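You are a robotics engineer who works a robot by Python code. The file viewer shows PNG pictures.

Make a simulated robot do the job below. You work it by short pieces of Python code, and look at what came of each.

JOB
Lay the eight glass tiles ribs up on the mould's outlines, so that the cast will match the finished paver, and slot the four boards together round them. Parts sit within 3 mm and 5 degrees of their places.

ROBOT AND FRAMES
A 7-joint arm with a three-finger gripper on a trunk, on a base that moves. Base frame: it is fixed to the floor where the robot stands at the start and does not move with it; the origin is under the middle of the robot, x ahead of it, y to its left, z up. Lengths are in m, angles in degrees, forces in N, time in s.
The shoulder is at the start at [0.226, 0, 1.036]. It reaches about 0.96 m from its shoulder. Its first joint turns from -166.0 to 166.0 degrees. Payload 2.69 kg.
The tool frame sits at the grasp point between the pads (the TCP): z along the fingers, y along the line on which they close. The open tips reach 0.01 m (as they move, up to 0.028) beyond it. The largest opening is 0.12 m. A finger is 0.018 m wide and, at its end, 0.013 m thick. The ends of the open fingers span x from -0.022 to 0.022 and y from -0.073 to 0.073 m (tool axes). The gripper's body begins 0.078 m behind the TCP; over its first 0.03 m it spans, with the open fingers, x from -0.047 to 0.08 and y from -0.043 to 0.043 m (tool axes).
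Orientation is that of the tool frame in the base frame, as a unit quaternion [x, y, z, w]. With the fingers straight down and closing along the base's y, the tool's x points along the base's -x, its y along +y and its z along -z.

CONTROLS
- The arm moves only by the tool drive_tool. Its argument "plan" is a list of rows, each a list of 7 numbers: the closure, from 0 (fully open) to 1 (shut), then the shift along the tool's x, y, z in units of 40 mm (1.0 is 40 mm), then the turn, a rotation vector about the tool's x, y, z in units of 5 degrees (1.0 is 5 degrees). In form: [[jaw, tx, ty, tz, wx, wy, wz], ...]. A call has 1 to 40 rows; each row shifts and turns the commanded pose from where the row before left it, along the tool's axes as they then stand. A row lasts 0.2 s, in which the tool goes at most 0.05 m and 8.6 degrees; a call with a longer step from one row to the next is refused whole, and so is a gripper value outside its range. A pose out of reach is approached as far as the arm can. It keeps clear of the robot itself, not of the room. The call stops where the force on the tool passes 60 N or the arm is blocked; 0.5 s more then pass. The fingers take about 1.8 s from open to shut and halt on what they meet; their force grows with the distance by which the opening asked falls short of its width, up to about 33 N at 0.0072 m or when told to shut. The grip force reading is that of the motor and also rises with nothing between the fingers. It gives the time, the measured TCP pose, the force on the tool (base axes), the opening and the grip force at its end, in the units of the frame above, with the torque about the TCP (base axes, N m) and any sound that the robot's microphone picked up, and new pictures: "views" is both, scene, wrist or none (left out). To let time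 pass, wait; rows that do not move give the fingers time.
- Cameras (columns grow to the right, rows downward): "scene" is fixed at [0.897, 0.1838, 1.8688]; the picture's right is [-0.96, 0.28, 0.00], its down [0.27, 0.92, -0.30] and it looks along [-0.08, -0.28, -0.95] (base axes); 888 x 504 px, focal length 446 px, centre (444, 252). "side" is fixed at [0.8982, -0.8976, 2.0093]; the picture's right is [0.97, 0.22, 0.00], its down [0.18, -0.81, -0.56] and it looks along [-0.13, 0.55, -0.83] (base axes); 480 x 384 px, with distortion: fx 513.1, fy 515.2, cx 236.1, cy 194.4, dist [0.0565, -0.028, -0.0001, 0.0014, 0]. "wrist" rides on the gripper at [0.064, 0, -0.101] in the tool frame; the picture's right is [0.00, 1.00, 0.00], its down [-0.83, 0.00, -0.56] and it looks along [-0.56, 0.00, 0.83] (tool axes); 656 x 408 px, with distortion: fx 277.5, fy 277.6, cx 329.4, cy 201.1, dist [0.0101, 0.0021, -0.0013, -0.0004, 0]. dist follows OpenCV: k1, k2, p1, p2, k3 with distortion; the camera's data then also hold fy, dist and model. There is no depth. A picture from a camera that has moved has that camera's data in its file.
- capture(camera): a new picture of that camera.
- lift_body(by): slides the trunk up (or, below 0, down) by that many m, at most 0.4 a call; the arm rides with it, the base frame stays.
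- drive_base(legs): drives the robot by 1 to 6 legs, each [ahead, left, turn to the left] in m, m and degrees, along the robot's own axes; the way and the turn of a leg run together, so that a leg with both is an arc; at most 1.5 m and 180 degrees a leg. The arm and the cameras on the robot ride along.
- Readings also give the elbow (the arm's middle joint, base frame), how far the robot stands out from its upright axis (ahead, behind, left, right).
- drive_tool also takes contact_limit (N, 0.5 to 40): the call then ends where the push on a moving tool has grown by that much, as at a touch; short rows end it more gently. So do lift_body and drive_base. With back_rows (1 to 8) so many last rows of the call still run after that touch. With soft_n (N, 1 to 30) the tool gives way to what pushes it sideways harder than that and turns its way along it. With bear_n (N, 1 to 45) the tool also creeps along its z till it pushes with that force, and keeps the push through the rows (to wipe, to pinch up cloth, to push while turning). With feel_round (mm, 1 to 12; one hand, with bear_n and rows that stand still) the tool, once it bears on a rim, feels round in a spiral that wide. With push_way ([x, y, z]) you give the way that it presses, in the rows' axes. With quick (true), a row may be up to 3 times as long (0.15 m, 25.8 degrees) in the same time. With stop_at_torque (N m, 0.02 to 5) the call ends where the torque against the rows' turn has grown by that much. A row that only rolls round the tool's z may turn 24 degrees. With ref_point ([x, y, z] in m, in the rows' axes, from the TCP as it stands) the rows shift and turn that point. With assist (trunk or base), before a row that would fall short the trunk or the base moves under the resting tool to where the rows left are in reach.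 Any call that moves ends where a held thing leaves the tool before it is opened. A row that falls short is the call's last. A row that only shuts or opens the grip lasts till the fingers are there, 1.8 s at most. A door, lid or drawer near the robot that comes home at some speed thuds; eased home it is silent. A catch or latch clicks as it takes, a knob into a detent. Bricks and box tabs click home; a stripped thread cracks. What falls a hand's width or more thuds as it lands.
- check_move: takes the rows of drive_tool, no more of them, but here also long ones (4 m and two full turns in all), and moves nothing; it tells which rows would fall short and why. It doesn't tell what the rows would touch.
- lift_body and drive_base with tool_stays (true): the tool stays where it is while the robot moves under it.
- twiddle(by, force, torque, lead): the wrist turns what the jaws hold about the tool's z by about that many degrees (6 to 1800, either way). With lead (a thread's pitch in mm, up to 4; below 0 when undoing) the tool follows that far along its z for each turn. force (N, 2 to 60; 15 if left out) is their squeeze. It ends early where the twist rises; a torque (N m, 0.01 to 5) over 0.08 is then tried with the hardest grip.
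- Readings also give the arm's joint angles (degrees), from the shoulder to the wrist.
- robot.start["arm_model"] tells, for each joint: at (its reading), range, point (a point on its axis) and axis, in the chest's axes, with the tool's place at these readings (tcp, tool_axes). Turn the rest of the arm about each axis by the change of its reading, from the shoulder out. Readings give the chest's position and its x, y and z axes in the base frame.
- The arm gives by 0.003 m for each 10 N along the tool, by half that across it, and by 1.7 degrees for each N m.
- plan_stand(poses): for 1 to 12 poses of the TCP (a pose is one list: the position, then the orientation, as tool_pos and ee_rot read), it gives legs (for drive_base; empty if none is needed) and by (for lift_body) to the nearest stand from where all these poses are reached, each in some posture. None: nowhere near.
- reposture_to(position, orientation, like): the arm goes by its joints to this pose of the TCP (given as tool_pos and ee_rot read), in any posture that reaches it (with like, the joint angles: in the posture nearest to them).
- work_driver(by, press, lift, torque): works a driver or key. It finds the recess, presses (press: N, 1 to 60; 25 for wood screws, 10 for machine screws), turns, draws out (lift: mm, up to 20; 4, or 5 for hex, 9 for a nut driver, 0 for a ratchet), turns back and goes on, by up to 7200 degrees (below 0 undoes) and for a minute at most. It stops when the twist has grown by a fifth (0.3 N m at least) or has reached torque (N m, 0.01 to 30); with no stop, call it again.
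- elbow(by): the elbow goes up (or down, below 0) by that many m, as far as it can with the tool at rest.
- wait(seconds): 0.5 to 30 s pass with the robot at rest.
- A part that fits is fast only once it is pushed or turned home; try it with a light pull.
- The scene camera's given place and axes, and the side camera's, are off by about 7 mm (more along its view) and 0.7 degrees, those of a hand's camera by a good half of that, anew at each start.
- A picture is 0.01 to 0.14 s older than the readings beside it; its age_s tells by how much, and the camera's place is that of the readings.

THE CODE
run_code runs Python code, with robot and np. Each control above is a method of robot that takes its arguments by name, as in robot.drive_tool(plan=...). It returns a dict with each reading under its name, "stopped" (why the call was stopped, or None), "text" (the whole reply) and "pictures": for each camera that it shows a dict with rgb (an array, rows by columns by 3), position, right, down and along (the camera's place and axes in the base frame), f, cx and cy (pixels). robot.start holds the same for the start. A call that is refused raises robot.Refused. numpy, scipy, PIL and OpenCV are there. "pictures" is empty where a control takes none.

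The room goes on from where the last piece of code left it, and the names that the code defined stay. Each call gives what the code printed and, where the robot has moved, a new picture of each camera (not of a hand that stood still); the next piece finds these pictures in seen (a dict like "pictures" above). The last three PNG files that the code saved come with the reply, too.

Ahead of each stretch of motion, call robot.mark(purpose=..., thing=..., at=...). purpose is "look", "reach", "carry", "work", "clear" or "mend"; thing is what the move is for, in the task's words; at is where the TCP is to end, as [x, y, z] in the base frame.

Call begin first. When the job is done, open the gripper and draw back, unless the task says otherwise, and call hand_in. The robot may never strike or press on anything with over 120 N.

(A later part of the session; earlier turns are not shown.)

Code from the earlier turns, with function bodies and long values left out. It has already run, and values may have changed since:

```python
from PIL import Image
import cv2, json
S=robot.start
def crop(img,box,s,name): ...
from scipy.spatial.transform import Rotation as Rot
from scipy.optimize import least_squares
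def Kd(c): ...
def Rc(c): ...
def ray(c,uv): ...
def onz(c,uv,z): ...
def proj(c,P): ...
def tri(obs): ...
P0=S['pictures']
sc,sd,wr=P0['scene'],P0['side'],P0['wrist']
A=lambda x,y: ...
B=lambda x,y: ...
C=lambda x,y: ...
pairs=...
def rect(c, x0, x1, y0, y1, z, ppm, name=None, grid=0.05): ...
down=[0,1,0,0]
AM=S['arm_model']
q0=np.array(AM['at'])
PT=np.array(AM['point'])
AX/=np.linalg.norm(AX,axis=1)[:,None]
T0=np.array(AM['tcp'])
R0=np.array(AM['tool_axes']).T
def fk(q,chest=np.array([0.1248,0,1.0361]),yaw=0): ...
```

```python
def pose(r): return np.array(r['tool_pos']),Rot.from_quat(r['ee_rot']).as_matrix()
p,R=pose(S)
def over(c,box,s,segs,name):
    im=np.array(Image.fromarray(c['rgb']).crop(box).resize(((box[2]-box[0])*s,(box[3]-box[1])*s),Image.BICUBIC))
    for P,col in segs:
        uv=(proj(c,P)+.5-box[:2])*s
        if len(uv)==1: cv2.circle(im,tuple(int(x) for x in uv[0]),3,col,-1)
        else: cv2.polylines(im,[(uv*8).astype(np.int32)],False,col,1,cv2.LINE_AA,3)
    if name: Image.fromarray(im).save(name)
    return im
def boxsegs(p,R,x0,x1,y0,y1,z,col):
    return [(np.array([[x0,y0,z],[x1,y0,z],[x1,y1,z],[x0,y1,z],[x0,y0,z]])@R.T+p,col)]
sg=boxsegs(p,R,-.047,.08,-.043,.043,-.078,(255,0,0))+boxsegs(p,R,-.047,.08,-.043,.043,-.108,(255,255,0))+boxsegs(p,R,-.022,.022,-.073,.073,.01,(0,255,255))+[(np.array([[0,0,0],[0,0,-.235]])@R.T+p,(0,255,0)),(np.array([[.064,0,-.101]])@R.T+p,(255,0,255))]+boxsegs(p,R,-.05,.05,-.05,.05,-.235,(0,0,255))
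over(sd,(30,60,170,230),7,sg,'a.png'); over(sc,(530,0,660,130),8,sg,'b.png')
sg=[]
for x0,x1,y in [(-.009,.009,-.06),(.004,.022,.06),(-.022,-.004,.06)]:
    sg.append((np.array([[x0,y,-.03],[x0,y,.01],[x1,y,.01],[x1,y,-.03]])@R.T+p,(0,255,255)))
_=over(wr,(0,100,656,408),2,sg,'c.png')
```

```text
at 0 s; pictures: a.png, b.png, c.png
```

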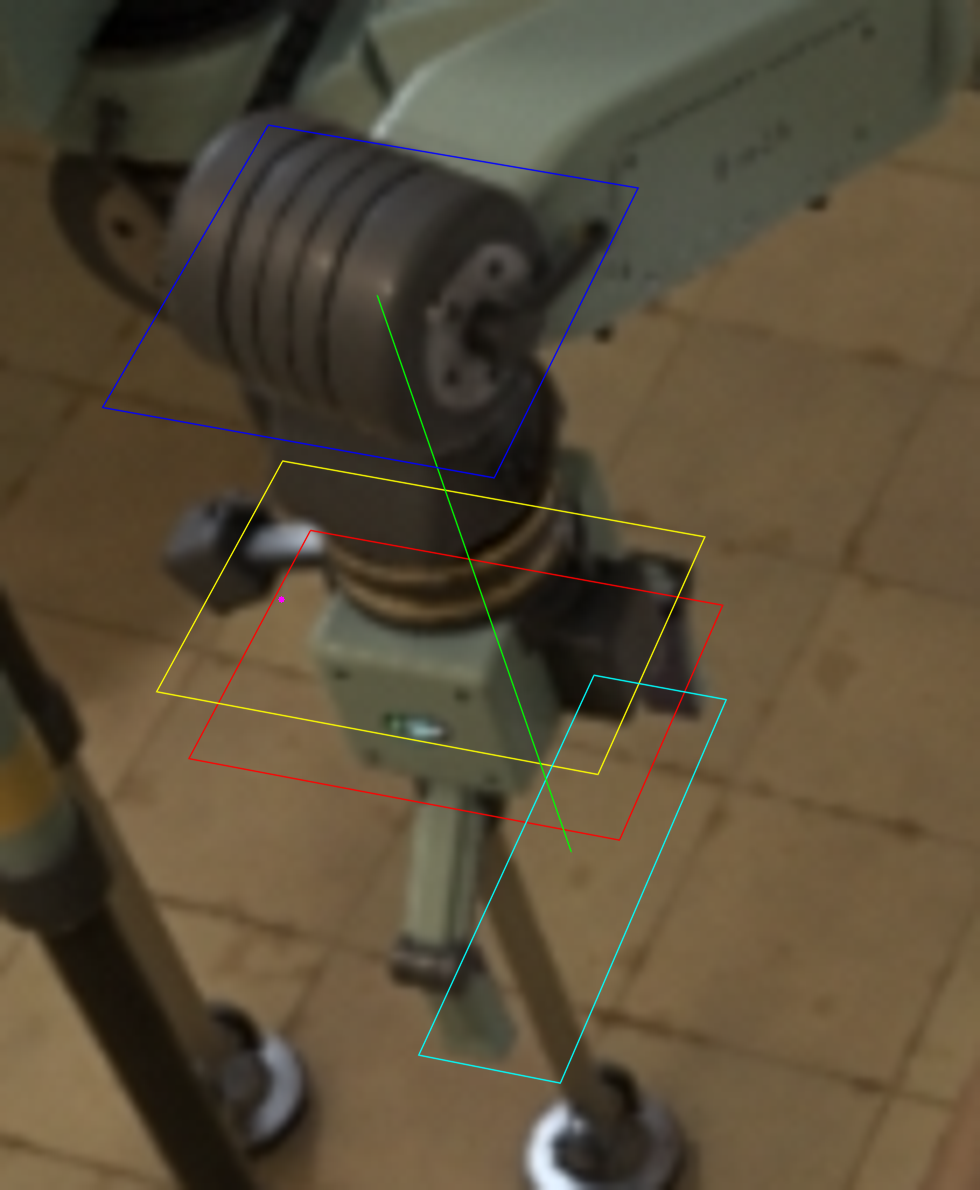

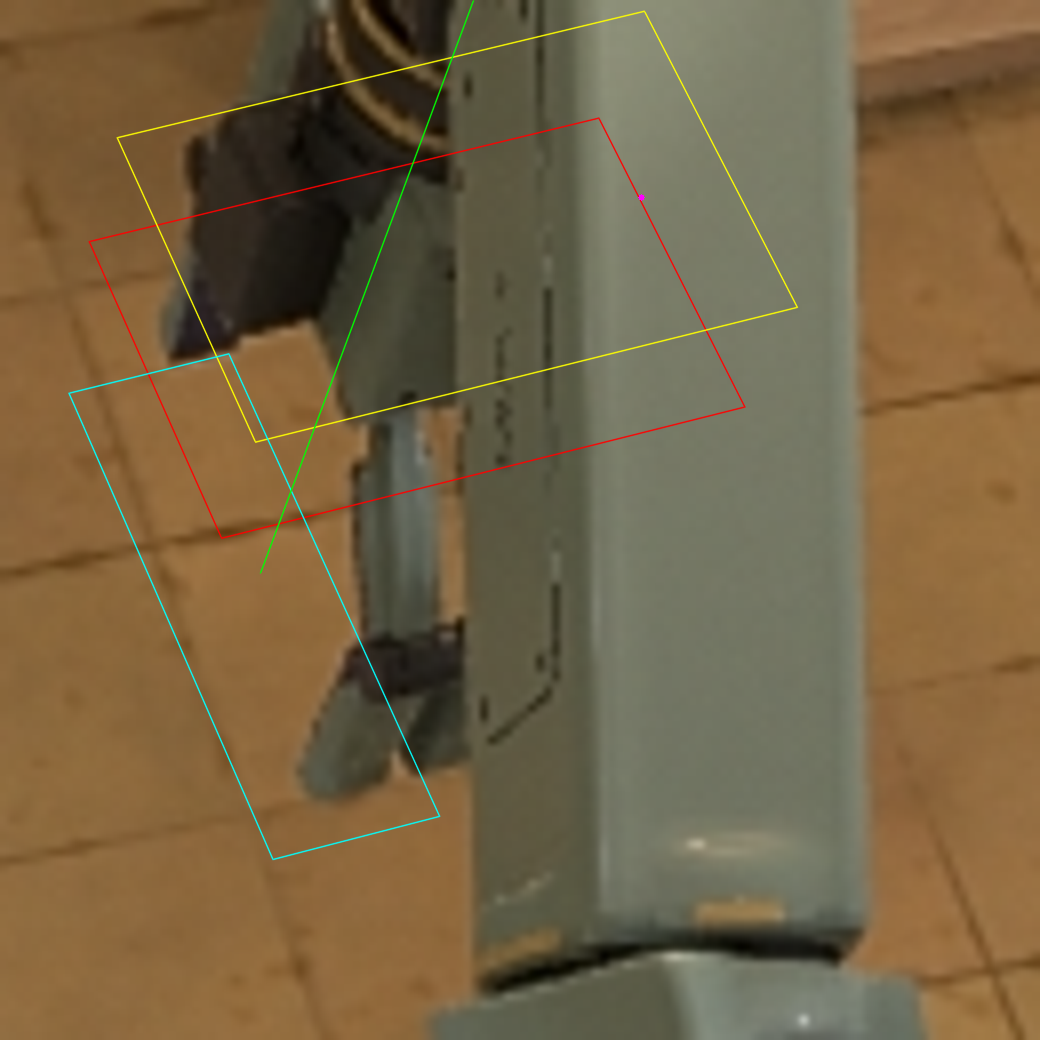

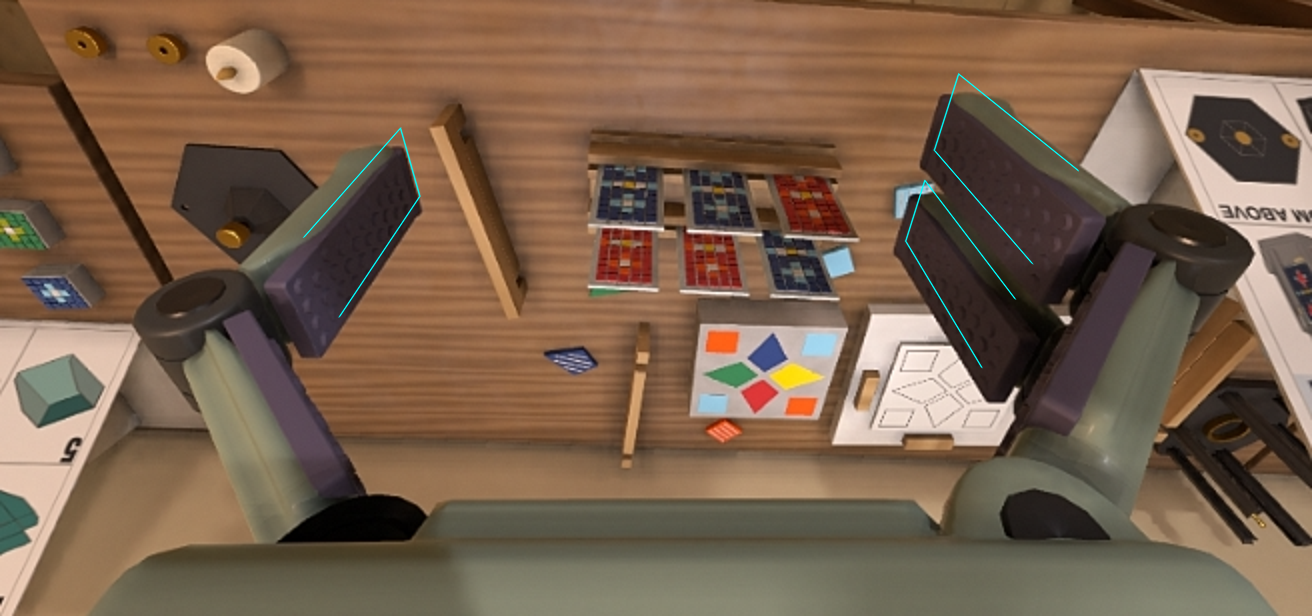

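```python
from scipy.spatial.transform import Slerp
from scipy.ndimage import gaussian_filter1d
def Rz(a): return Rot.from_euler('z',a,degrees=True).as_matrix()
def Ry(a): return Rot.from_euler('y',a,degrees=True).as_matrix()
def Rx(a): return Rot.from_euler('x',a,degrees=True).as_matrix()
def ori(az,lean=0,phi=0):
    # az: azimuth of the tool's x (camera side); lean>0: camera side low; phi>0: single finger (-y) low
    return Rz(az)@np.diag([1.,-1,-1])@Ry(-lean)@Rx(-phi)
print(ori(180).round(2), ori(0,40,10).T@[0,0,-1])
ST={'p':pose(S)[0],'R':pose(S)[1],'jaw':0.0,'r':S}
LOG=[]; PICS=[]
def jw(w): return float(np.clip(1-w/0.12,0,1))
def path(wps,p0,R0_,v=0.036,w=7.0,smooth=0.6,acc=3):
    Ps=[np.array(p0,float)]+[np.array(a[0],float) for a in wps]; Rs=[R0_]+[a[1] for a in wps]
    vs=[a[2] if len(a)>2 else v for a in wps]
    d=[max(np.linalg.norm(Ps[i+1]-Ps[i])/vs[i],np.degrees(Rot.from_matrix(Rs[i].T@Rs[i+1]).magnitude())/w,1e-3) for i in range(len(wps))]
    T=np.r_[0,np.cumsum(d)]; tt=np.linspace(0,T[-1],600)
    P=np.array([np.interp(tt,T,np.array(Ps)[:,k]) for k in range(3)]).T
    Q=Slerp(T,Rot.from_matrix(np.array(Rs)))(tt).as_quat()
    for i in range(1,len(Q)):
        if Q[i]@Q[i-1]<0: Q[i]*=-1
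    X=np.c_[P,Q]
    if len(wps)>1 and smooth>0:
        sg=min(smooth/T[-1]*599,100); Xe=np.r_[2*X[0]-X[:0:-1],X,2*X[-1]-X[-2::-1]]
        X=gaussian_filter1d(Xe,sg,axis=0)[599:1199]
    n=int(np.ceil(T[-1]+min(acc-1,T[-1])*0.9)); n=max(n,1)
    sp=np.minimum(np.minimum(np.arange(1,n+1),np.arange(n,0,-1))/acc,1.); s=np.cumsum(sp)/sp.sum()*T[-1]
    Y=np.array([np.interp(s,tt,X[:,k]) for k in range(7)]).T
    return [(y[:3],Rot.from_quat(y[3:]).as_matrix()) for y in Y]
def rows_of(ps,p,R,jaws):
    rows=[]
    for (p1,R1),j in zip(ps,jaws):
        rows.append([float(j)]+list(R.T@(p1-p)/0.04)+list(np.degrees(Rot.from_matrix(R.T@R1).as_rotvec())/5)); p,R=p1,R1
    return [[float(x) for x in r] for r in rows]
def rep(r,tag=''):
    p,R=pose(r); ST['r']=r; LOG.append((tag,r.get('clock'),p,R,np.array(r['joint angles']),ST['p'].copy(),ST['R'].copy()))
    print(tag,'t',r.get('clock'),'stop',r['stopped'],'p',p,'err mm',((p-ST['p'])*1e3).round(1),'deg',np.degrees(Rot.from_matrix(R@ST['R'].T).as_rotvec()).round(1),'F',r['contact_force'],'w',r['gripper_width'],'f',r['finger_force'],'q',r['joint angles'],'elb',r['elbow'],{k:r[k] for k in r if 'sound' in k or 'hear' in k})
    for k,c in r.get('pictures',{}).items():
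        if k=='wrist': PICS.append(dict(c,tp=p,tR=R,cp=ST['p'].copy(),cR=ST['R'].copy(),w=r['gripper_width'],tag=tag,q=np.array(r['joint angles']),chest=np.array(r['chest position'])))
def plan(wps,jaw=None,jfrom=0.0,**k):
    ps=path(wps,ST['p'],ST['R'],**k); j=ST['jaw'] if jaw is None else jaw
    jaws=[j if i>=jfrom*len(ps) else ST['jaw'] for i in range(len(ps))]
    return ps,rows_of(ps,ST['p'],ST['R'],jaws),j
def go(wps,jaw=None,views=None,tag='',jfrom=0.0,hold=0,kw={},**k):
    ps,rows,j=plan(wps,jaw,jfrom,**k); rows+=[[j,0,0,0,0,0,0]]*hold; ps+=[ps[-1]]*hold
    for i in range(0,len(rows),40):
        a=dict(kw)
        if views and i+40>=len(rows): a['views']=views
        r=robot.drive_tool(plan=rows[i:i+40],**a); ST['jaw']=rows[i:i+40][-1][0]
        ST['p'],ST['R']=ps[i:i+40][-1]
        if r['stopped']: break
    rep(r,tag)
    if r['stopped']: ST['p'],ST['R']=pose(r); print(r['text'])
    return r
def chk(wps,**k):
    ps,rows,j=plan(wps,**k); print(len(rows),robot.check_move(plan=rows[:40])['text'])
w1=[([0.52,-0.17,1.02],ori(200,0))]
w2=[([0.585,-0.085,0.885],ori(216,5))]
chk(w1+w2+[([0.625,-0.06,0.83],ori(216,40,8))])
robot.mark(purpose='reach',thing='yellow glass tile',at=[0.625,-0.06,0.83])
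r=go(w1,jaw=jw(0.075),views='wrist',tag='y1'); print(r['text'])
Image.fromarray(PICS[-1]['rgb']).resize((1312,816),Image.BICUBIC).save('a.png')
```

```text
[[-1.  0.  0.]
 [ 0.  1.  0.]
 [ 0.  0. -1.]] [ 0.6428 -0.133   0.7544]
18 every row is in reach
y1 t 2.0 stop None p [ 0.5206 -0.1709  1.0178] err mm [ 0.6 -0.9 -2.2] deg [-0. -0.  0.] F [0.0, 0.5, 0.1] w 0.0748 f 0.1 q [-36.7, 107.0, 61.7, 123.6, 59.6, 102.5, 65.4] elb [0.5173, 0.179, 1.1605] {}
clock: 2.0
tool_pos: [0.5206, -0.1709, 1.0178]
ee_rot: [-0.174, 0.985, 0.0, 0.0]
contact_force: [0.0, 0.5, 0.1]
ft_torque: [-0.02, 0.01, 0.0]
gripper_width: 0.0748
finger_force: 0.1
joint angles: [-36.7, 107.0, 61.7, 123.6, 59.6, 102.5, 65.4]
elbow: [0.5173, 0.179, 1.1605]
joints allow a turn about the tool's z of: [110.0, -240.0]
trunk travel left (down, up): [-0.613, 0.0]
robot x, y, heading: [-0.0006, -0.0023, -0.1]
stands out: [0.598, 0.306, 0.306, 0.306]
chest position: [0.1247, 0.0003, 1.0389]
chest axes: [[1.0, 0.0, -0.0001], [0.0, 1.0, -0.0001], [0.0001, 0.0001, 1.0]]
at 2 s; pictures: scene, wrist, side, a.png
```

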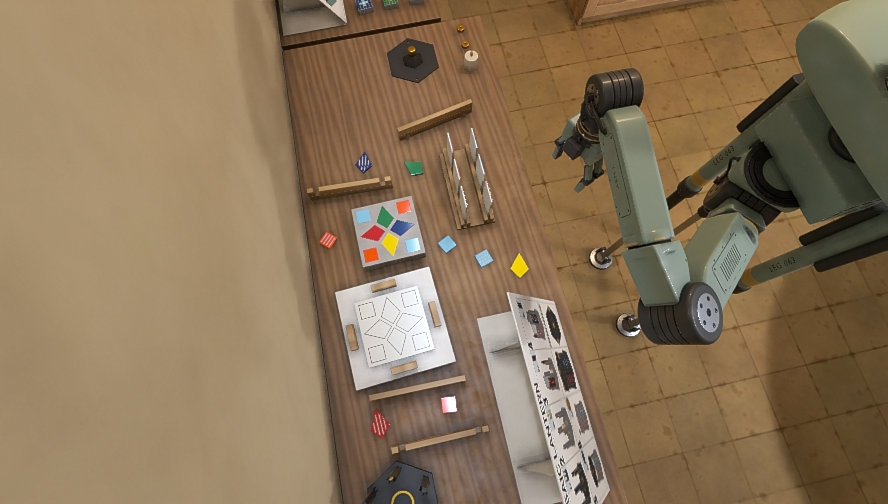

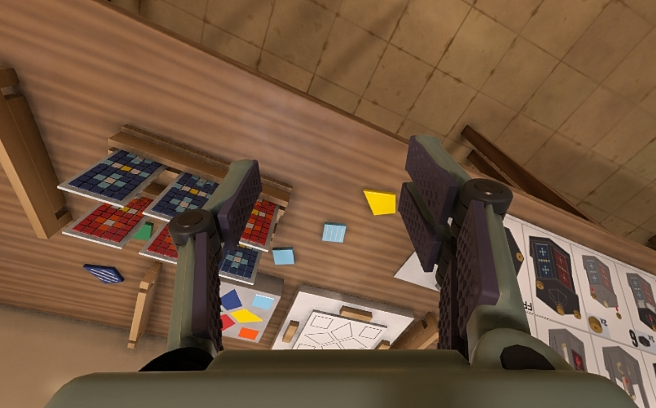

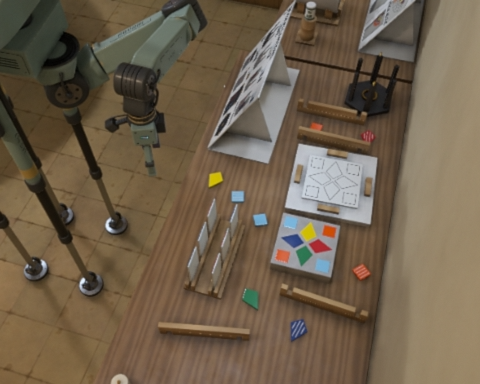

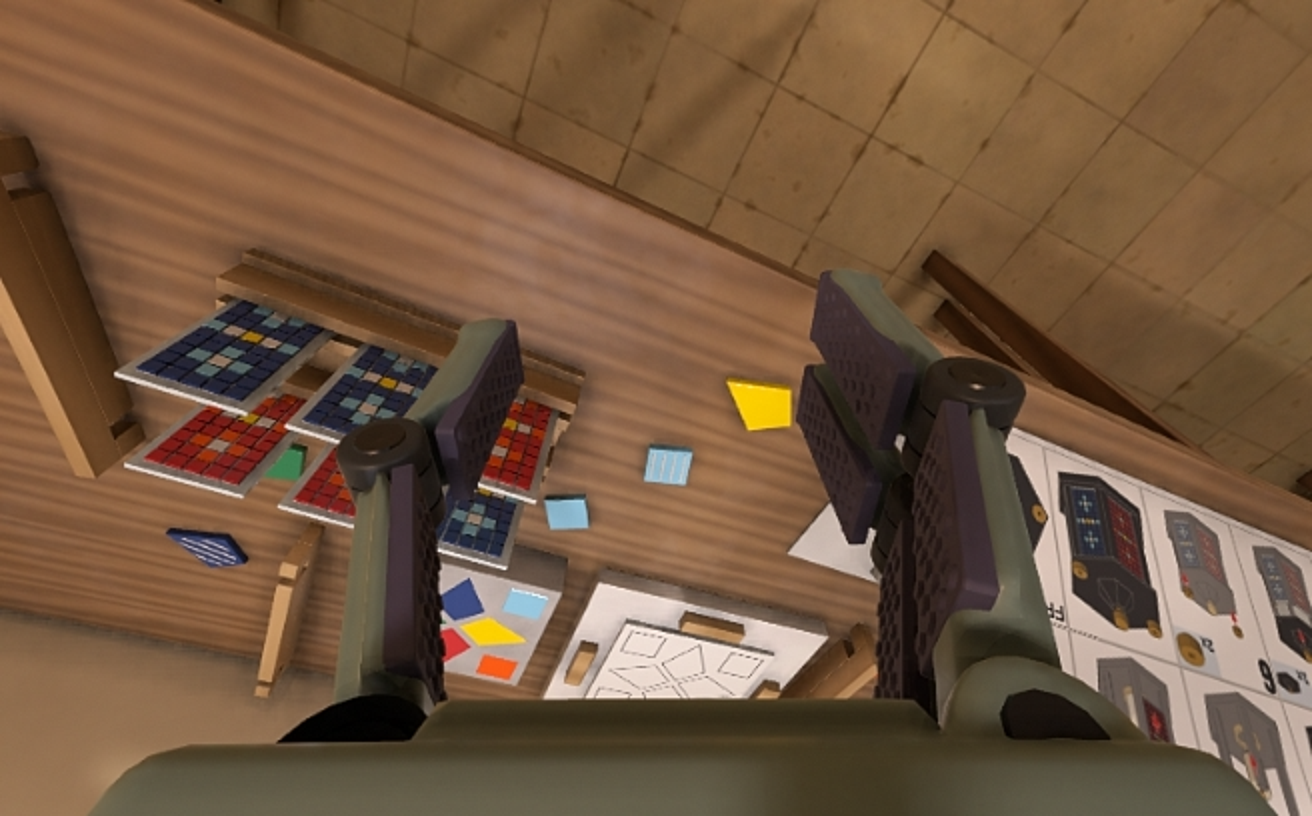

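```python
def show(c=None,name='a.png',box=None,s=2):
    c=c or PICS[-1]; im=Image.fromarray(c['rgb']); 
    if box: im=im.crop(box)
    im.resize((im.width*s,im.height*s),Image.BICUBIC).save(name)
r=go([([0.603,-0.073,0.875],ori(216,0))],jaw=jw(0.065),views='wrist',tag='y2')
show(box=(200,80,480,350),s=4)
for c in PICS: print((c['position']-c['tp'])@c['tR'],(c['position']-c['cp'])@c['cR'],np.degrees(Rot.from_matrix(c['tR'].T@Rc(c)).as_rotvec()),c['age_s'])
print((wr['position']-pose(S)[0])@pose(S)[1])
for t,cl,p,R,q,cp,cR in LOG: print(p,fk(q)[0],cp)
```

```text
y2 t 4.0 stop None p [ 0.6007 -0.0742  0.8737] err mm [-2.3 -1.2 -1.3] deg [-0.1  0.1  0. ] F [0.0, -0.2, -0.1] w 0.0648 f 0.0 q [-52.8, 97.9, 82.0, 126.1, 78.8, 91.7, 70.2] elb [0.4682, 0.2641, 1.0898] {}
[ 0.0655  0.0008 -0.103 ] [ 0.0652 -0.0003 -0.1008] [-26.5872 -26.5147  86.8228] 0.022
[ 0.0636 -0.0004 -0.102 ] [ 0.0659  0.0002 -0.1009] [-26.6483 -26.3889  87.0697] 0.042
[ 0.0639 -0.0024 -0.102 ]
[ 0.5206 -0.1709  1.0178] [ 0.5179 -0.1709  1.0171] [ 0.52 -0.17  1.02]
[ 0.6007 -0.0742  0.8737] [ 0.5997 -0.0741  0.8728] [ 0.603 -0.073  0.875]
at 4 s; pictures: scene, wrist, side, a.png
```

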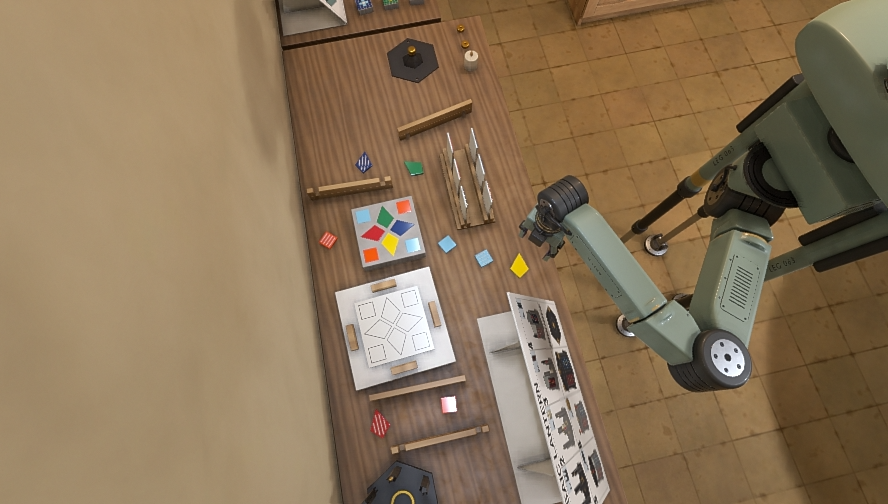

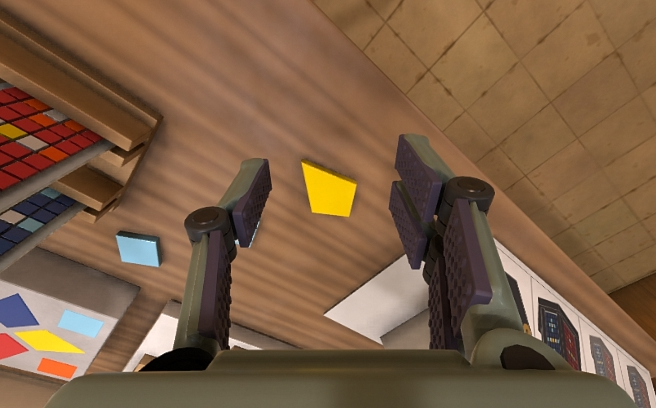

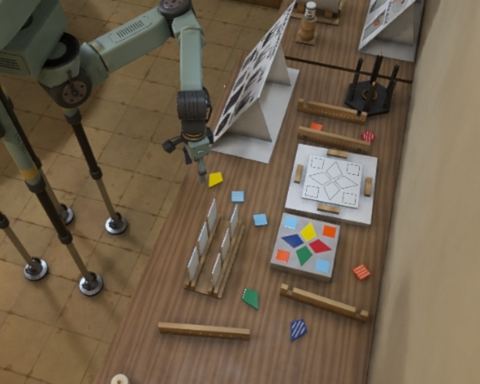

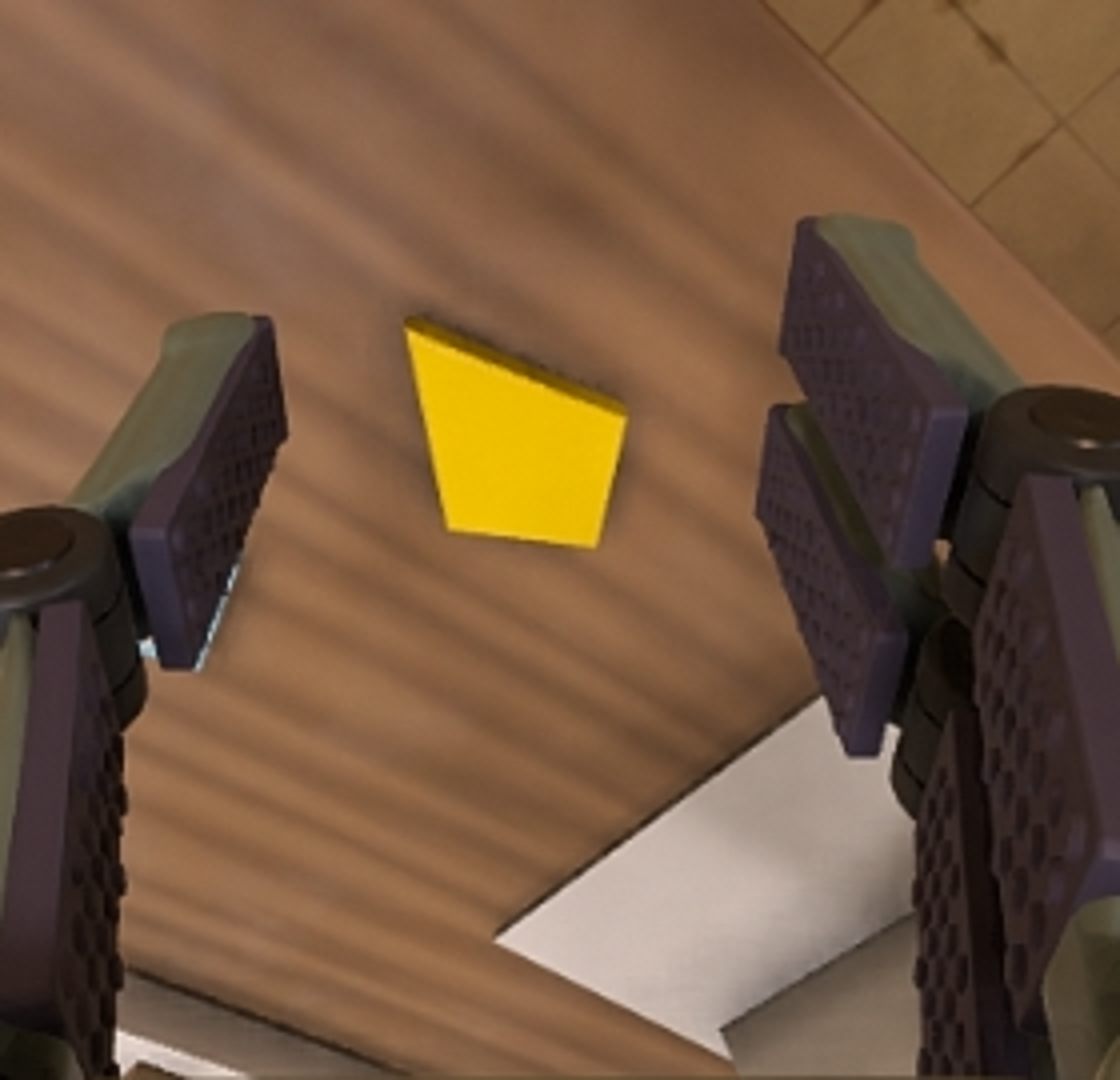

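```python
c=PICS[-1]
show(c,'a.png',(290,150,370,225),14); show(c,'b.png',(105,220,175,275),16); show(PICS[0],'c.png',(260,175,410,275),8)
```

```text
at 4 s; pictures: a.png, b.png, c.png
```

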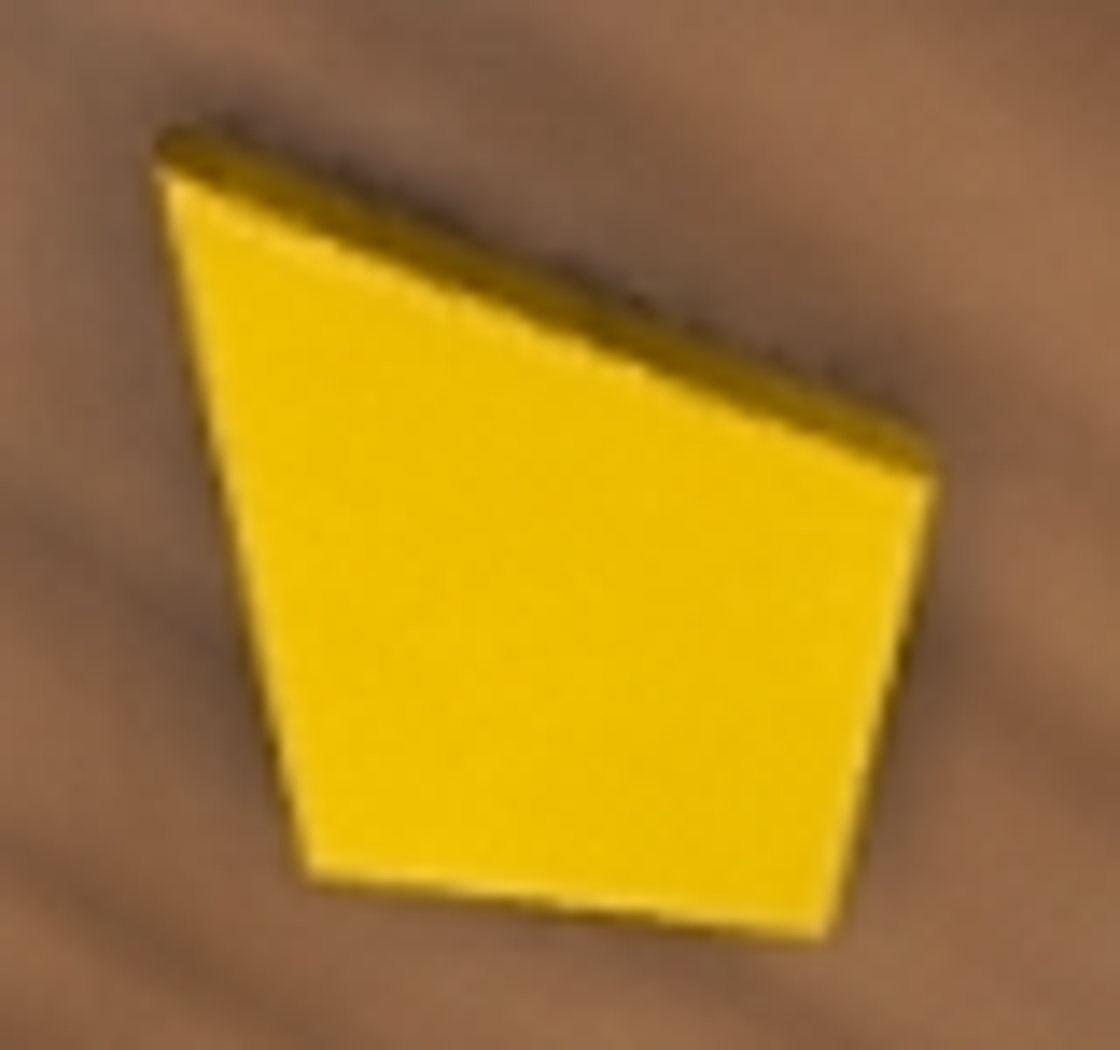

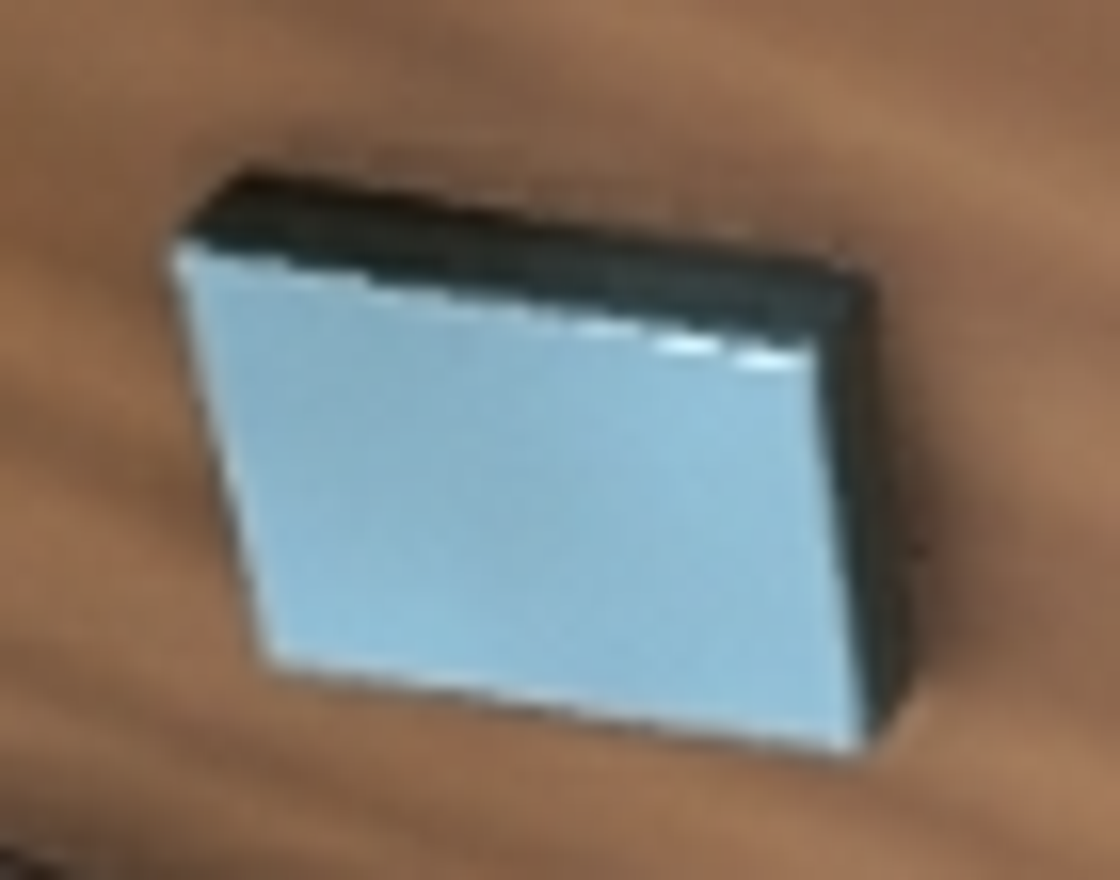

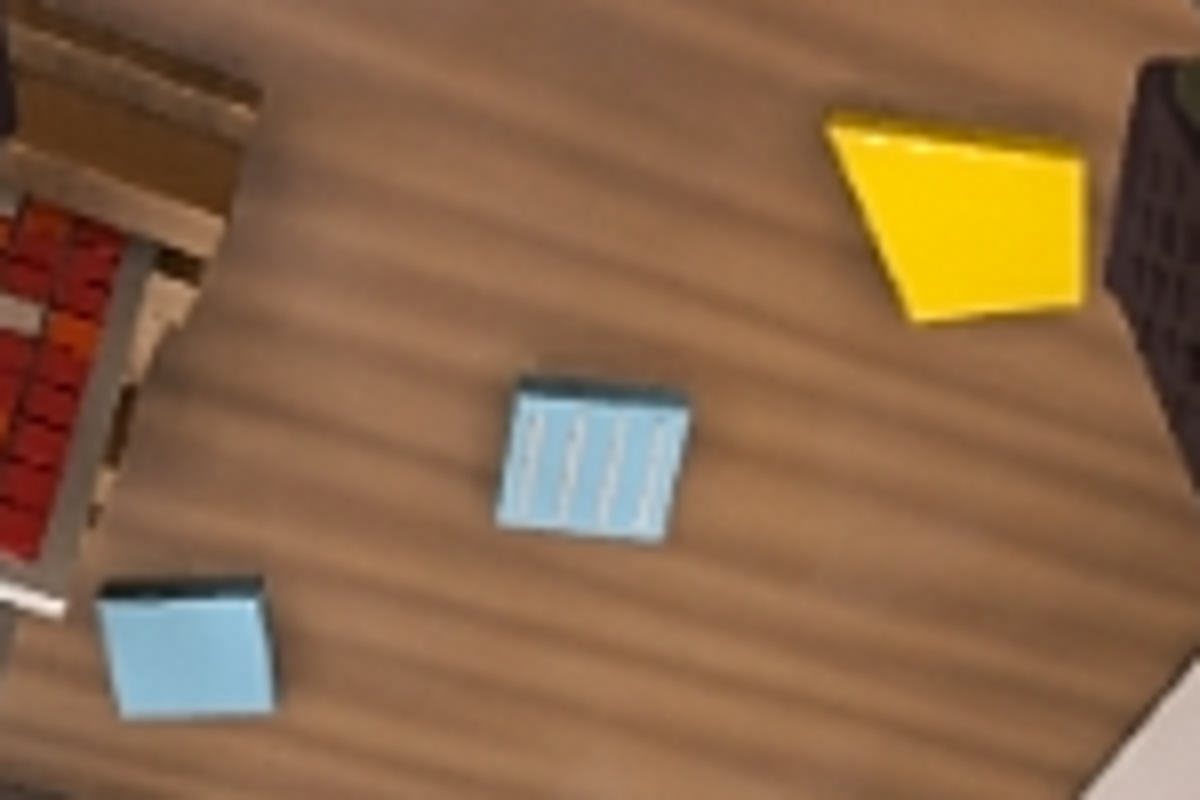

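```python
def U(o,s): return lambda x,y: np.array([o[0]+x/s-.5,o[1]+y/s-.5])
Ua,Ub,Uc=U((290,150),14),U((105,220),16),U((260,175),8)
c1,c2=PICS[0],PICS[1]
Y=[]
for a,b in [((157,165),(824,124)),((937,484),(1087,159)),((828,943),(1083,305)),((308,880),(913,324))]:
    P,e=tri([(c2,Ua(*a)),(c1,Uc(*b))]);Y.append(P);print(P,e)
Y=np.array(Y);print(np.linalg.norm(Y-np.roll(Y,1,0),axis=1),np.linalg.norm(Y[0]-Y[2]),np.linalg.norm(Y[1]-Y[3]))
Y=[]
for a,b in [((170,243),(99,598)),((813,347),(262,595)),((868,754),(276,712)),((267,662),(120,718))]:
    P,e=tri([(c2,Ub(*a)),(c1,Uc(*b))]);Y.append(P);print(P,e)
Y=np.array(Y);print(np.linalg.norm(Y-np.roll(Y,1,0),axis=1))
for t in [.004,.006,.008]: print(t,(proj(c2,Y-[0,0,t])-proj(c2,Y))*16)
print('seen',[(245-170,170-243),(878-813,280-347),(915-868,692-754)])
# fingertips in tool frame
def toolcam(c):
    return dict(c,position=np.array([.064,0,-.101]),right=Rc(c).T[0]@c['tR'],down=Rc(c).T[1]@c['tR'],along=Rc(c).T[2]@c['tR'])
tc=toolcam(c2); U2=U((200,80),4)
for uv,y in [((272,318),-1),((289,437),-1),((799,219),1),((779,352),1),((771,408),1),((755,515),1)]:
    d=ray(tc,[U2(*uv)])[0]; print(tc['position']+d*(y*.0324/d[1]))
show(c2,'a.png',(225,145,295,260),9);show(c2,'b.png',(375,120,465,280),7)
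```

```text
[ 0.6407 -0.0736  0.776 ] [array([-0.6,  0.4]), array([ 0.3, -0.3])]
[ 0.6275 -0.0284  0.7834] [array([-0.7, -0.2]), array([0.4, 0. ])]
[ 0.6599 -0.0106  0.7781] [array([-0.8, -0.3]), array([0.5, 0. ])]
[ 0.6806 -0.0362  0.7697] [array([-0.1,  0.2]), array([ 0. , -0.1])]
[0.055  0.0477 0.0374 0.034 ] 0.06588251980083998 0.05543429330896787
[ 0.7948 -0.1698  0.7842] [array([ 0. , -0.4]), array([0. , 0.2])]
[ 0.7818 -0.1386  0.7843] [array([ 0. , -0.2]), array([0. , 0.1])]
[ 0.8158 -0.1258  0.7825] [array([-0. , -0.2]), array([0. , 0.1])]
[ 0.8285 -0.1572  0.783 ] [array([0. , 0.1]), array([-0., -0.])]
[0.036  0.0338 0.0364 0.0338]
0.004 [[ 45.6115 -46.1885]
 [ 36.2432 -46.7084]
 [ 32.9122 -48.0954]
 [ 41.1103 -48.0388]]
0.006 [[ 67.9564 -68.8241]
 [ 54.0078 -69.6087]
 [ 49.0672 -71.7092]
 [ 61.2792 -71.6145]]
0.008 [[ 90.0025 -91.162 ]
 [ 71.5408 -92.2143]
 [ 65.0265 -95.0409]
 [ 81.1972 -94.9019]]
seen [(75, -73), (65, -67), (47, -62)]
[ 0.0003 -0.0324  0.034 ]
[-0.0185 -0.0324  0.0345]
[0.0185 0.0324 0.0218]
[0.0015 0.0324 0.0219]
[-0.0064  0.0324  0.0217]
[-0.0231  0.0324  0.0218]
at 4 s; pictures: a.png, b.png
```

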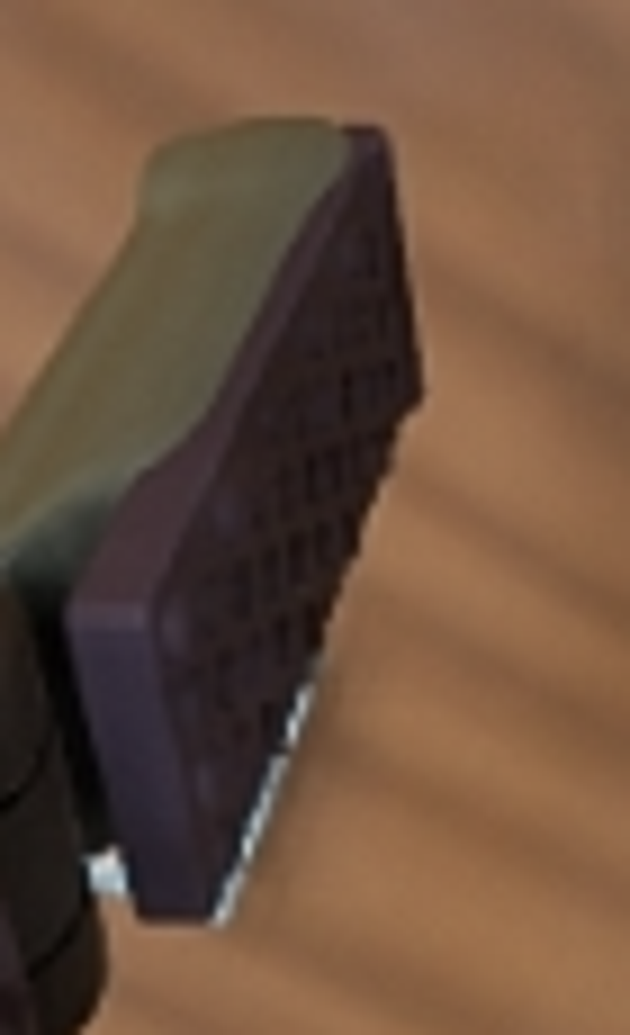

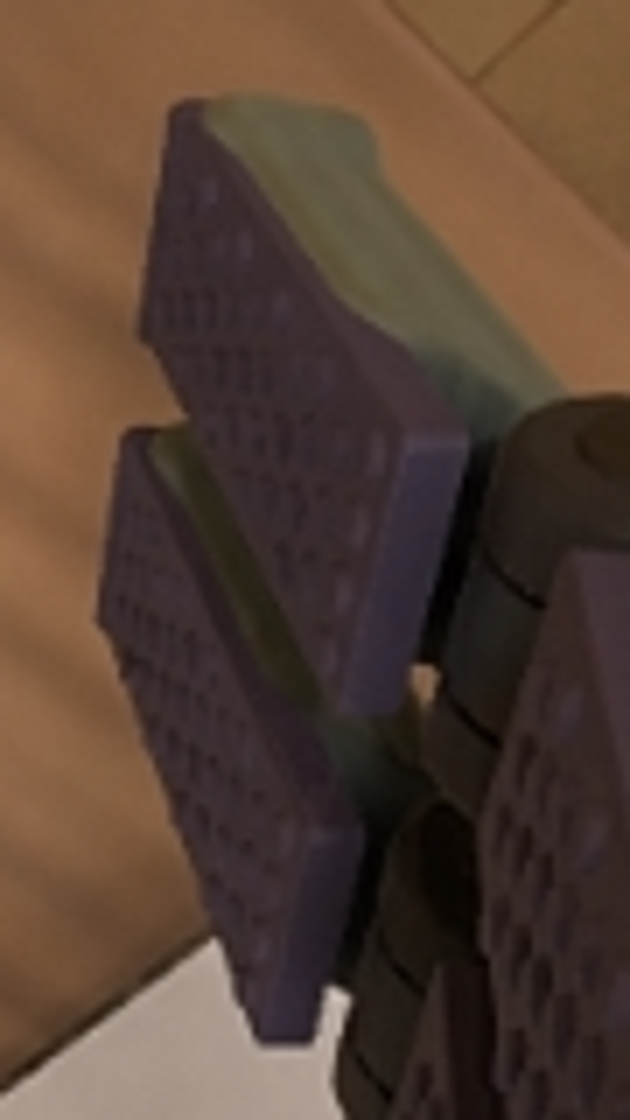

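```python
from scipy.ndimage import map_coordinates
PR={} # name: [value, prior, sigma]
def par(n,v,s): PR[n]=[float(v),float(v),float(s)]
def V(): return {k:v[0] for k,v in PR.items()}
for n in 'xyz':
    par('w_t'+n,0,.004);par('w_r'+n,0,.007)
    for k in ['scene','side']: par(k+'_t'+n,0,.008);par(k+'_r'+n,0,.012)
par('zt',.785,.01);par('t',.006,.0003);par('sq',.034,.002);par('kd',.0225,.002);par('kh',.0225,.002);par('kl',.064,.003)
par('m_b',.118,.003);par('m_p',.077,.002);par('m_hb',.016,.004);par('m_hp',.024,.004);par('m_k',.005,.002);par('m_s',.053,.002);par('m_e',.001,.001);par('p_h',.038,.005)
par('ftip',.028,.0004);par('fw0',.035,.02)
def obj(n,x,y,a): par(n+'_x',x,.02);par(n+'_y',y,.02);par(n+'_a',a,20)
KITES=['yel','green','blue','red']
def shape(n,v,e=0):
    if n.split('.')[0] in KITES or n=='K':
        d,h,l=v['kd'],v['kh'],v['kl']; P=np.array([[0,0],[d,-h],[l,0],[d,h]])-[d,0]
    else: P=np.array([[-1,-1],[1,-1],[1,1],[-1,1]])*v['sq']/2
    if e:
        E=np.roll(P,-1,0)-P;N=np.c_[E[:,1],-E[:,0]];N/=np.linalg.norm(N,axis=1)[:,None];N0=np.roll(N,1,0)
        P=P+e*(N+N0)/(1+(N*N0).sum(1))[:,None]
    return P
def R2(a): a=np.radians(a);return np.array([[np.cos(a),-np.sin(a)],[np.sin(a),np.cos(a)]])
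def put(P,n,v,z): Q=P@R2(v[n+'_a']).T+[v[n+'_x'],v[n+'_y']];return np.c_[Q,np.full(len(Q),z)]
SQ=np.array([[-1,-1],[1,-1],[1,1],[-1,1.]])
def poly(n,v):
    if n=='base': return put(SQ*v['m_b'],'m',v,v['zt']+v['m_hb'])
    if n=='pad': return put(SQ*v['m_p'],'m',v,v['zt']+v['m_hp'])
    if n=='paver': return put(SQ*v['m_p'],'p',v,v['zt']+v['p_h'])
    if n[:2] in('mk','ms','pk','ps'):
        e=v['m_e'] if n[0]=='m' else 0
        P=shape('K',v,e)+[v['m_k']+v['kd'],0] if n[1]=='k' else shape('S',v,e)+v['m_s']
        return put(P@R2(90*int(n[2])).T,n[0],v,v['zt']+(v['m_hp'] if n[0]=='m' else v['p_h']))
    if n in EXTRA: return EXTRA[n](v)
    return put(shape(n,v),n,v,v['zt']+v['t']+(v['m_hp'] if n.endswith('.m') else 0))
EXTRA={}
obj('m',.9725,.009,-.4);obj('p',.927,-.2195,-2.5)
obj('yel',.6365,-.042,-106.5);obj('green',.809,-.3845,-45);obj('blue',.9425,-.432,-105);obj('red',1.058,.217,-90)
obj('lb1',.7154,-.093,8);obj('lb2',.793,-.155,22);obj('or1',1.079,-.251,42);obj('or2',.895,.215,-5)
CW=np.array([.064,0,-.101]); RW=Rot.from_matrix([pose(S)[1].T@Rc(wr)]+[c['tR'].T@Rc(c) for c in PICS]).mean().as_matrix()
RW=np.array([[0,1,0],[-.8308,0,-.5565],[-.5565,0,.8308]]).T; u,s_,vt=np.linalg.svd(RW);RW=u@vt
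VIEWS={}
def addview(n,c,kind='wrist',sp=.0007,sr=.0012):
    c=dict(c,kind=kind,name=n); c['f32']=cv2.GaussianBlur(c['rgb'].astype('f'),(0,0),0.6); VIEWS[n]=c
    if kind=='wrist':
        Rm=Rot.from_matrix([c['tR'],Rc(c)@RW.T]).mean().as_matrix(); c['R_']=Rm
        c['p_']=(c['tp']+c['position']-Rm@CW)/2
        for k in 'xyz': par(n+'_t'+k,0,sp);par(n+'_r'+k,0,sr)
    return c
g3=lambda v,n:np.array([v[n+'x'],v[n+'y'],v[n+'z']])
rod=lambda w:cv2.Rodrigues(np.array(w,float))[0]
def tpose(n,v):
    c=VIEWS[n];return c['p_']+g3(v,n+'_t'),rod(g3(v,n+'_r'))@c['R_']
def hcam(v): return CW+g3(v,'w_t'),RW@rod(g3(v,'w_r'))
def cpose(n,v):
    c=VIEWS[n]
    if c['kind']=='wrist':
        p,R=tpose(n,v);a,b=hcam(v);return p+R@a,R@b
    return c['position']+g3(v,c['kind']+'_t'),Rc(c)@rod(g3(v,c['kind']+'_r'))
def cam(n,v=None):
    p,R=cpose(n,v or V());return dict(VIEWS[n],position=p,right=R[:,0],down=R[:,1],along=R[:,2])
def tcam(n,v=None):
    p,R=hcam(v or V());return dict(VIEWS[n],position=p,right=R[:,0],down=R[:,1],along=R[:,2])
def undist(c,uv): return np.c_[cv2.undistortPoints(np.array(uv,float).reshape(-1,1,2),*Kd(c)).reshape(-1,2),np.ones(len(uv))]
def ftip(w,v=None):
    v=v or V(); s=(.12-v['fw0'])/2; g=v['ftip']-.010; l=(s*s+g*g)/(2*g); return v['ftip']-(l-np.sqrt(l*l-((w-v['fw0'])/2)**2))
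addview('sc',sc,'scene');addview('sd',sd,'side')
addview('w0',dict(wr,tp=pose(S)[0],tR=pose(S)[1],w=.1202));addview('y1',PICS[0]);addview('y2',PICS[1])
PTS=[] # (view, poly, idx, uv, sigma)
FING=[] # (view, x, side, uv)
for uv,x,y in [((272,318),.009,-1),((289,437),-.009,-1),((799,219),.022,1),((779,352),.004,1),((771,408),-.004,1),((755,515),-.022,1)]: FING.append(('y2',x,y,U2(*uv)))
Ub0,Uc0=U((400,120),4),U((40,140),4)
for uv,x,y in [(Uc0(646,138),.009,-1),(Uc0(685,262),-.009,-1),(Ub0(283,112),.022,1),(Ub0(240,253),.004,1),(Ub0(220,312),-.004,1),(Ub0(188,421),-.022,1)]: FING.append(('w0',x,y,uv))
def near(view,n,uv,sg=.6):
    P=poly(n,V());uv=np.array(uv);pr=proj(cam(view),P);d=uv.mean(0)-pr.mean(0) if len(uv)==4 else 0
    for u in uv: PTS.append((view,n,int(np.argmin(np.linalg.norm(pr+d-u,axis=1))),u,sg))
near('y2','yel',[Ua(157,165),Ua(937,484),Ua(828,943),Ua(308,880)]);near('y1','yel',[Uc(824,124),Uc(1087,159),Uc(1083,305),Uc(913,324)])
near('y2','lb2',[Ub(170,243),Ub(813,347),Ub(868,754),Ub(267,662)]);near('y1','lb2',[Uc(99,598),Uc(262,595),Uc(276,712),Uc(120,718)])
near('y1','lb1',[Uc(517,390),Uc(690,405),Uc(664,542),Uc(497,527)])
for n,ks in [('base',['base -x-y','base +x-y','base +x+y','base -x+y']),('pad',['pad -x-y','pad+x-y','pad+x+y','pad-x+y']),('paver',['pav-x-y','pav+x-y','pav+x+y','pav-x+y'])]:
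    near('sc',n,[pairs[k][0] for k in ks]);near('sd',n,[pairs[k][1] for k in ks])
near('sc','yel',[A(1147,814),A(1196,893),A(1150,941),A(1100,891)]);near('sd','yel',[C(235,467),C(237,413),C(284,407),C(292,440)])
near('sc','green',[A(571,356),A(658,360),A(667,412),A(606,425)]);near('sd','green',[C(432,957),C(369,915),C(382,873),C(432,885)])
near('sc','blue',[A(373,306),A(413,375),A(367,414),A(325,372)]);near('sd','blue',[C(566,1083),C(561,1010),C(611,996),C(629,1040)])
near('sc','lb2',[A(791,725),A(832,773),A(782,815),A(740,768)]);near('sc','lb1',[A(981,796),A(1017,850),A(958,886),A(922,832)])
Uw=U((200,130),4)
near('w0','paver',[Uw(600,529),Uw(895,536),Uw(836,718),Uw(580,713)]);near('w0','blue',[Uw(288,588),Uw(366,577),Uw(397,608),Uw(351,629)])
near('w0','base',[Uw(940,506),Uw(866,770)]);near('w0','pad',[Uw(1002,571),Uw(943,738)])
U1=U((0,0),2);near('y1','base',[U1(604,585),U1(826,636)],1);near('y1','pad',[U1(625,622),U1(773,656)],1)
EDG={} # (view,poly): (edge idx array, normalized pts, sigma)
LINKS=[]
def resid(v,views=None):
    out=[];cc={};pc={}
    def gc(n):
        if n not in cc: cc[n]=cpose(n,v)
        return cc[n]
    def gp(n):
        if n not in pc: pc[n]=poly(n,v)
        return pc[n]
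    for (vw,n,i,uv,sg),x in zip(PTS,PTSN):
        if views and vw not in views or (vw,n) in EDG: continue
        p,R=gc(vw);q=(gp(n)[i]-p)@R;out.append((q[:2]/q[2]-x[:2])*VIEWS[vw]['f']/sg)
    p,R=hcam(v)
    for (vw,x,y,uv),u in zip(FING,FINGN):
        w=VIEWS[vw]['w'];q=(np.array([x,y*w/2,ftip(w,v)])-p)@R;out.append((q[:2]/q[2]-u[:2])*277/.8)
    for (vw,n),(ei,X,sg) in EDG.items():
        if views and vw not in views: continue
        p,R=gc(vw);Q=(gp(n)-p)@R;L=np.cross(Q,np.roll(Q,-1,0));L/=np.linalg.norm(L[:,:2],axis=1)[:,None]
        out.append((L[ei]*X).sum(1)*VIEWS[vw]['f']/sg)
    return np.concatenate(out)
def solve(free=None,views=None,verbose=True):
    global PTSN,FINGN
    PTSN=[undist(VIEWS[a[0]],[a[3]])[0] for a in PTS];FINGN=[undist(VIEWS[a[0]],[a[3]])[0] for a in FING]
    names=[k for k in PR if free is None or any(k==f or k.startswith(f+'_') for f in free)]
    pr=np.array([PR[k][1] for k in names]);sg=np.array([PR[k][2] for k in names]);v=V()
    def f(x):
        v.update(zip(names,pr+x*sg));r=resid(v,views);return np.r_[np.sign(r)*np.sqrt(np.log1p(r*r)+1e-14) if ROB else r,x]
    r=least_squares(f,(np.array([PR[k][0] for k in names])-pr)/sg,method='lm',max_nfev=12*len(names))
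    for k,x in zip(names,pr+r.x*sg): PR[k][0]=float(x)
    sd_=np.sqrt(np.diag(np.linalg.inv(r.jac.T@r.jac)))*sg; SD.update(zip(names,sd_))
    if verbose: print('rms',np.sqrt(np.mean(r.fun**2)).round(2),len(r.fun))
SD={};ROB=False
def pp(*pre):
    for f in pre: print('  '.join('%s=%.4f(%.4f)'%(k,PR[k][0],SD.get(k,0)) for k in PR if k==f or k.startswith(f+'_')))
import time;t0=time.time();solve();print(time.time()-t0)
pp('w','scene','side','zt','sq','kd','kh','kl','m','p','ftip','fw0','yel','lb1','lb2','green','y1','y2','w0')
```

```text
rms 0.5 290
1.55672025680542
w_tx=0.0057(0.0004)  w_rx=0.0008(0.0027)  w_ty=-0.0016(0.0004)  w_ry=0.0029(0.0028)  w_tz=-0.0028(0.0003)  w_rz=0.0003(0.0020)
scene_tx=0.0034(0.0061)  scene_rx=-0.0053(0.0047)  scene_ty=-0.0011(0.0047)  scene_ry=-0.0046(0.0051)  scene_tz=-0.0077(0.0043)  scene_rz=-0.0024(0.0033)
side_tx=0.0015(0.0056)  side_rx=-0.0027(0.0040)  side_ty=0.0024(0.0049)  side_ry=0.0008(0.0037)  side_tz=-0.0050(0.0058)  side_rz=-0.0015(0.0037)
zt=0.7800(0.0016)
sq=0.0340(0.0003)
kd=0.0229(0.0005)
kh=0.0231(0.0003)
kl=0.0646(0.0006)
m_b=0.1177(0.0006)  m_p=0.0773(0.0004)  m_hb=0.0173(0.0011)  m_hp=0.0235(0.0012)  m_k=0.0050(0.0020)  m_s=0.0530(0.0020)  m_e=0.0010(0.0010)  m_x=0.9790(0.0020)  m_y=0.0121(0.0016)  m_a=-0.1910(0.2286)
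p_h=0.0382(0.0010)  p_x=0.9343(0.0020)  p_y=-0.2173(0.0014)  p_a=-2.1969(0.2868)
ftip=0.0280(0.0004)
fw0=0.0296(0.0059)
yel_x=0.6448(0.0009)  yel_y=-0.0395(0.0010)  yel_a=-107.5108(0.4486)
lb1_x=0.7214(0.0013)  lb1_y=-0.0906(0.0010)  lb1_a=13.9887(1.0525)
lb2_x=0.7995(0.0016)  lb2_y=-0.1521(0.0010)  lb2_a=22.4309(0.6268)
green_x=0.8182(0.0019)  green_y=-0.3787(0.0015)  green_a=-49.6773(1.1648)
y1_tx=0.0000(0.0006)  y1_rx=-0.0001(0.0011)  y1_ty=-0.0003(0.0006)  y1_ry=-0.0003(0.0011)  y1_tz=0.0004(0.0006)  y1_rz=-0.0003(0.0011)
y2_tx=0.0000(0.0006)  y2_rx=0.0001(0.0012)  y2_ty=0.0000(0.0006)  y2_ry=0.0003(0.0012)  y2_tz=-0.0004(0.0006)  y2_rz=-0.0001(0.0011)
w0_tx=-0.0001(0.0007)  w0_rx=0.0000(0.0011)  w0_ty=0.0003(0.0007)  w0_ry=0.0003(0.0011)  w0_tz=0.0001(0.0007)  w0_rz=0.0004(0.0011)
at 4 s; pictures: none, as the robot has not moved
```

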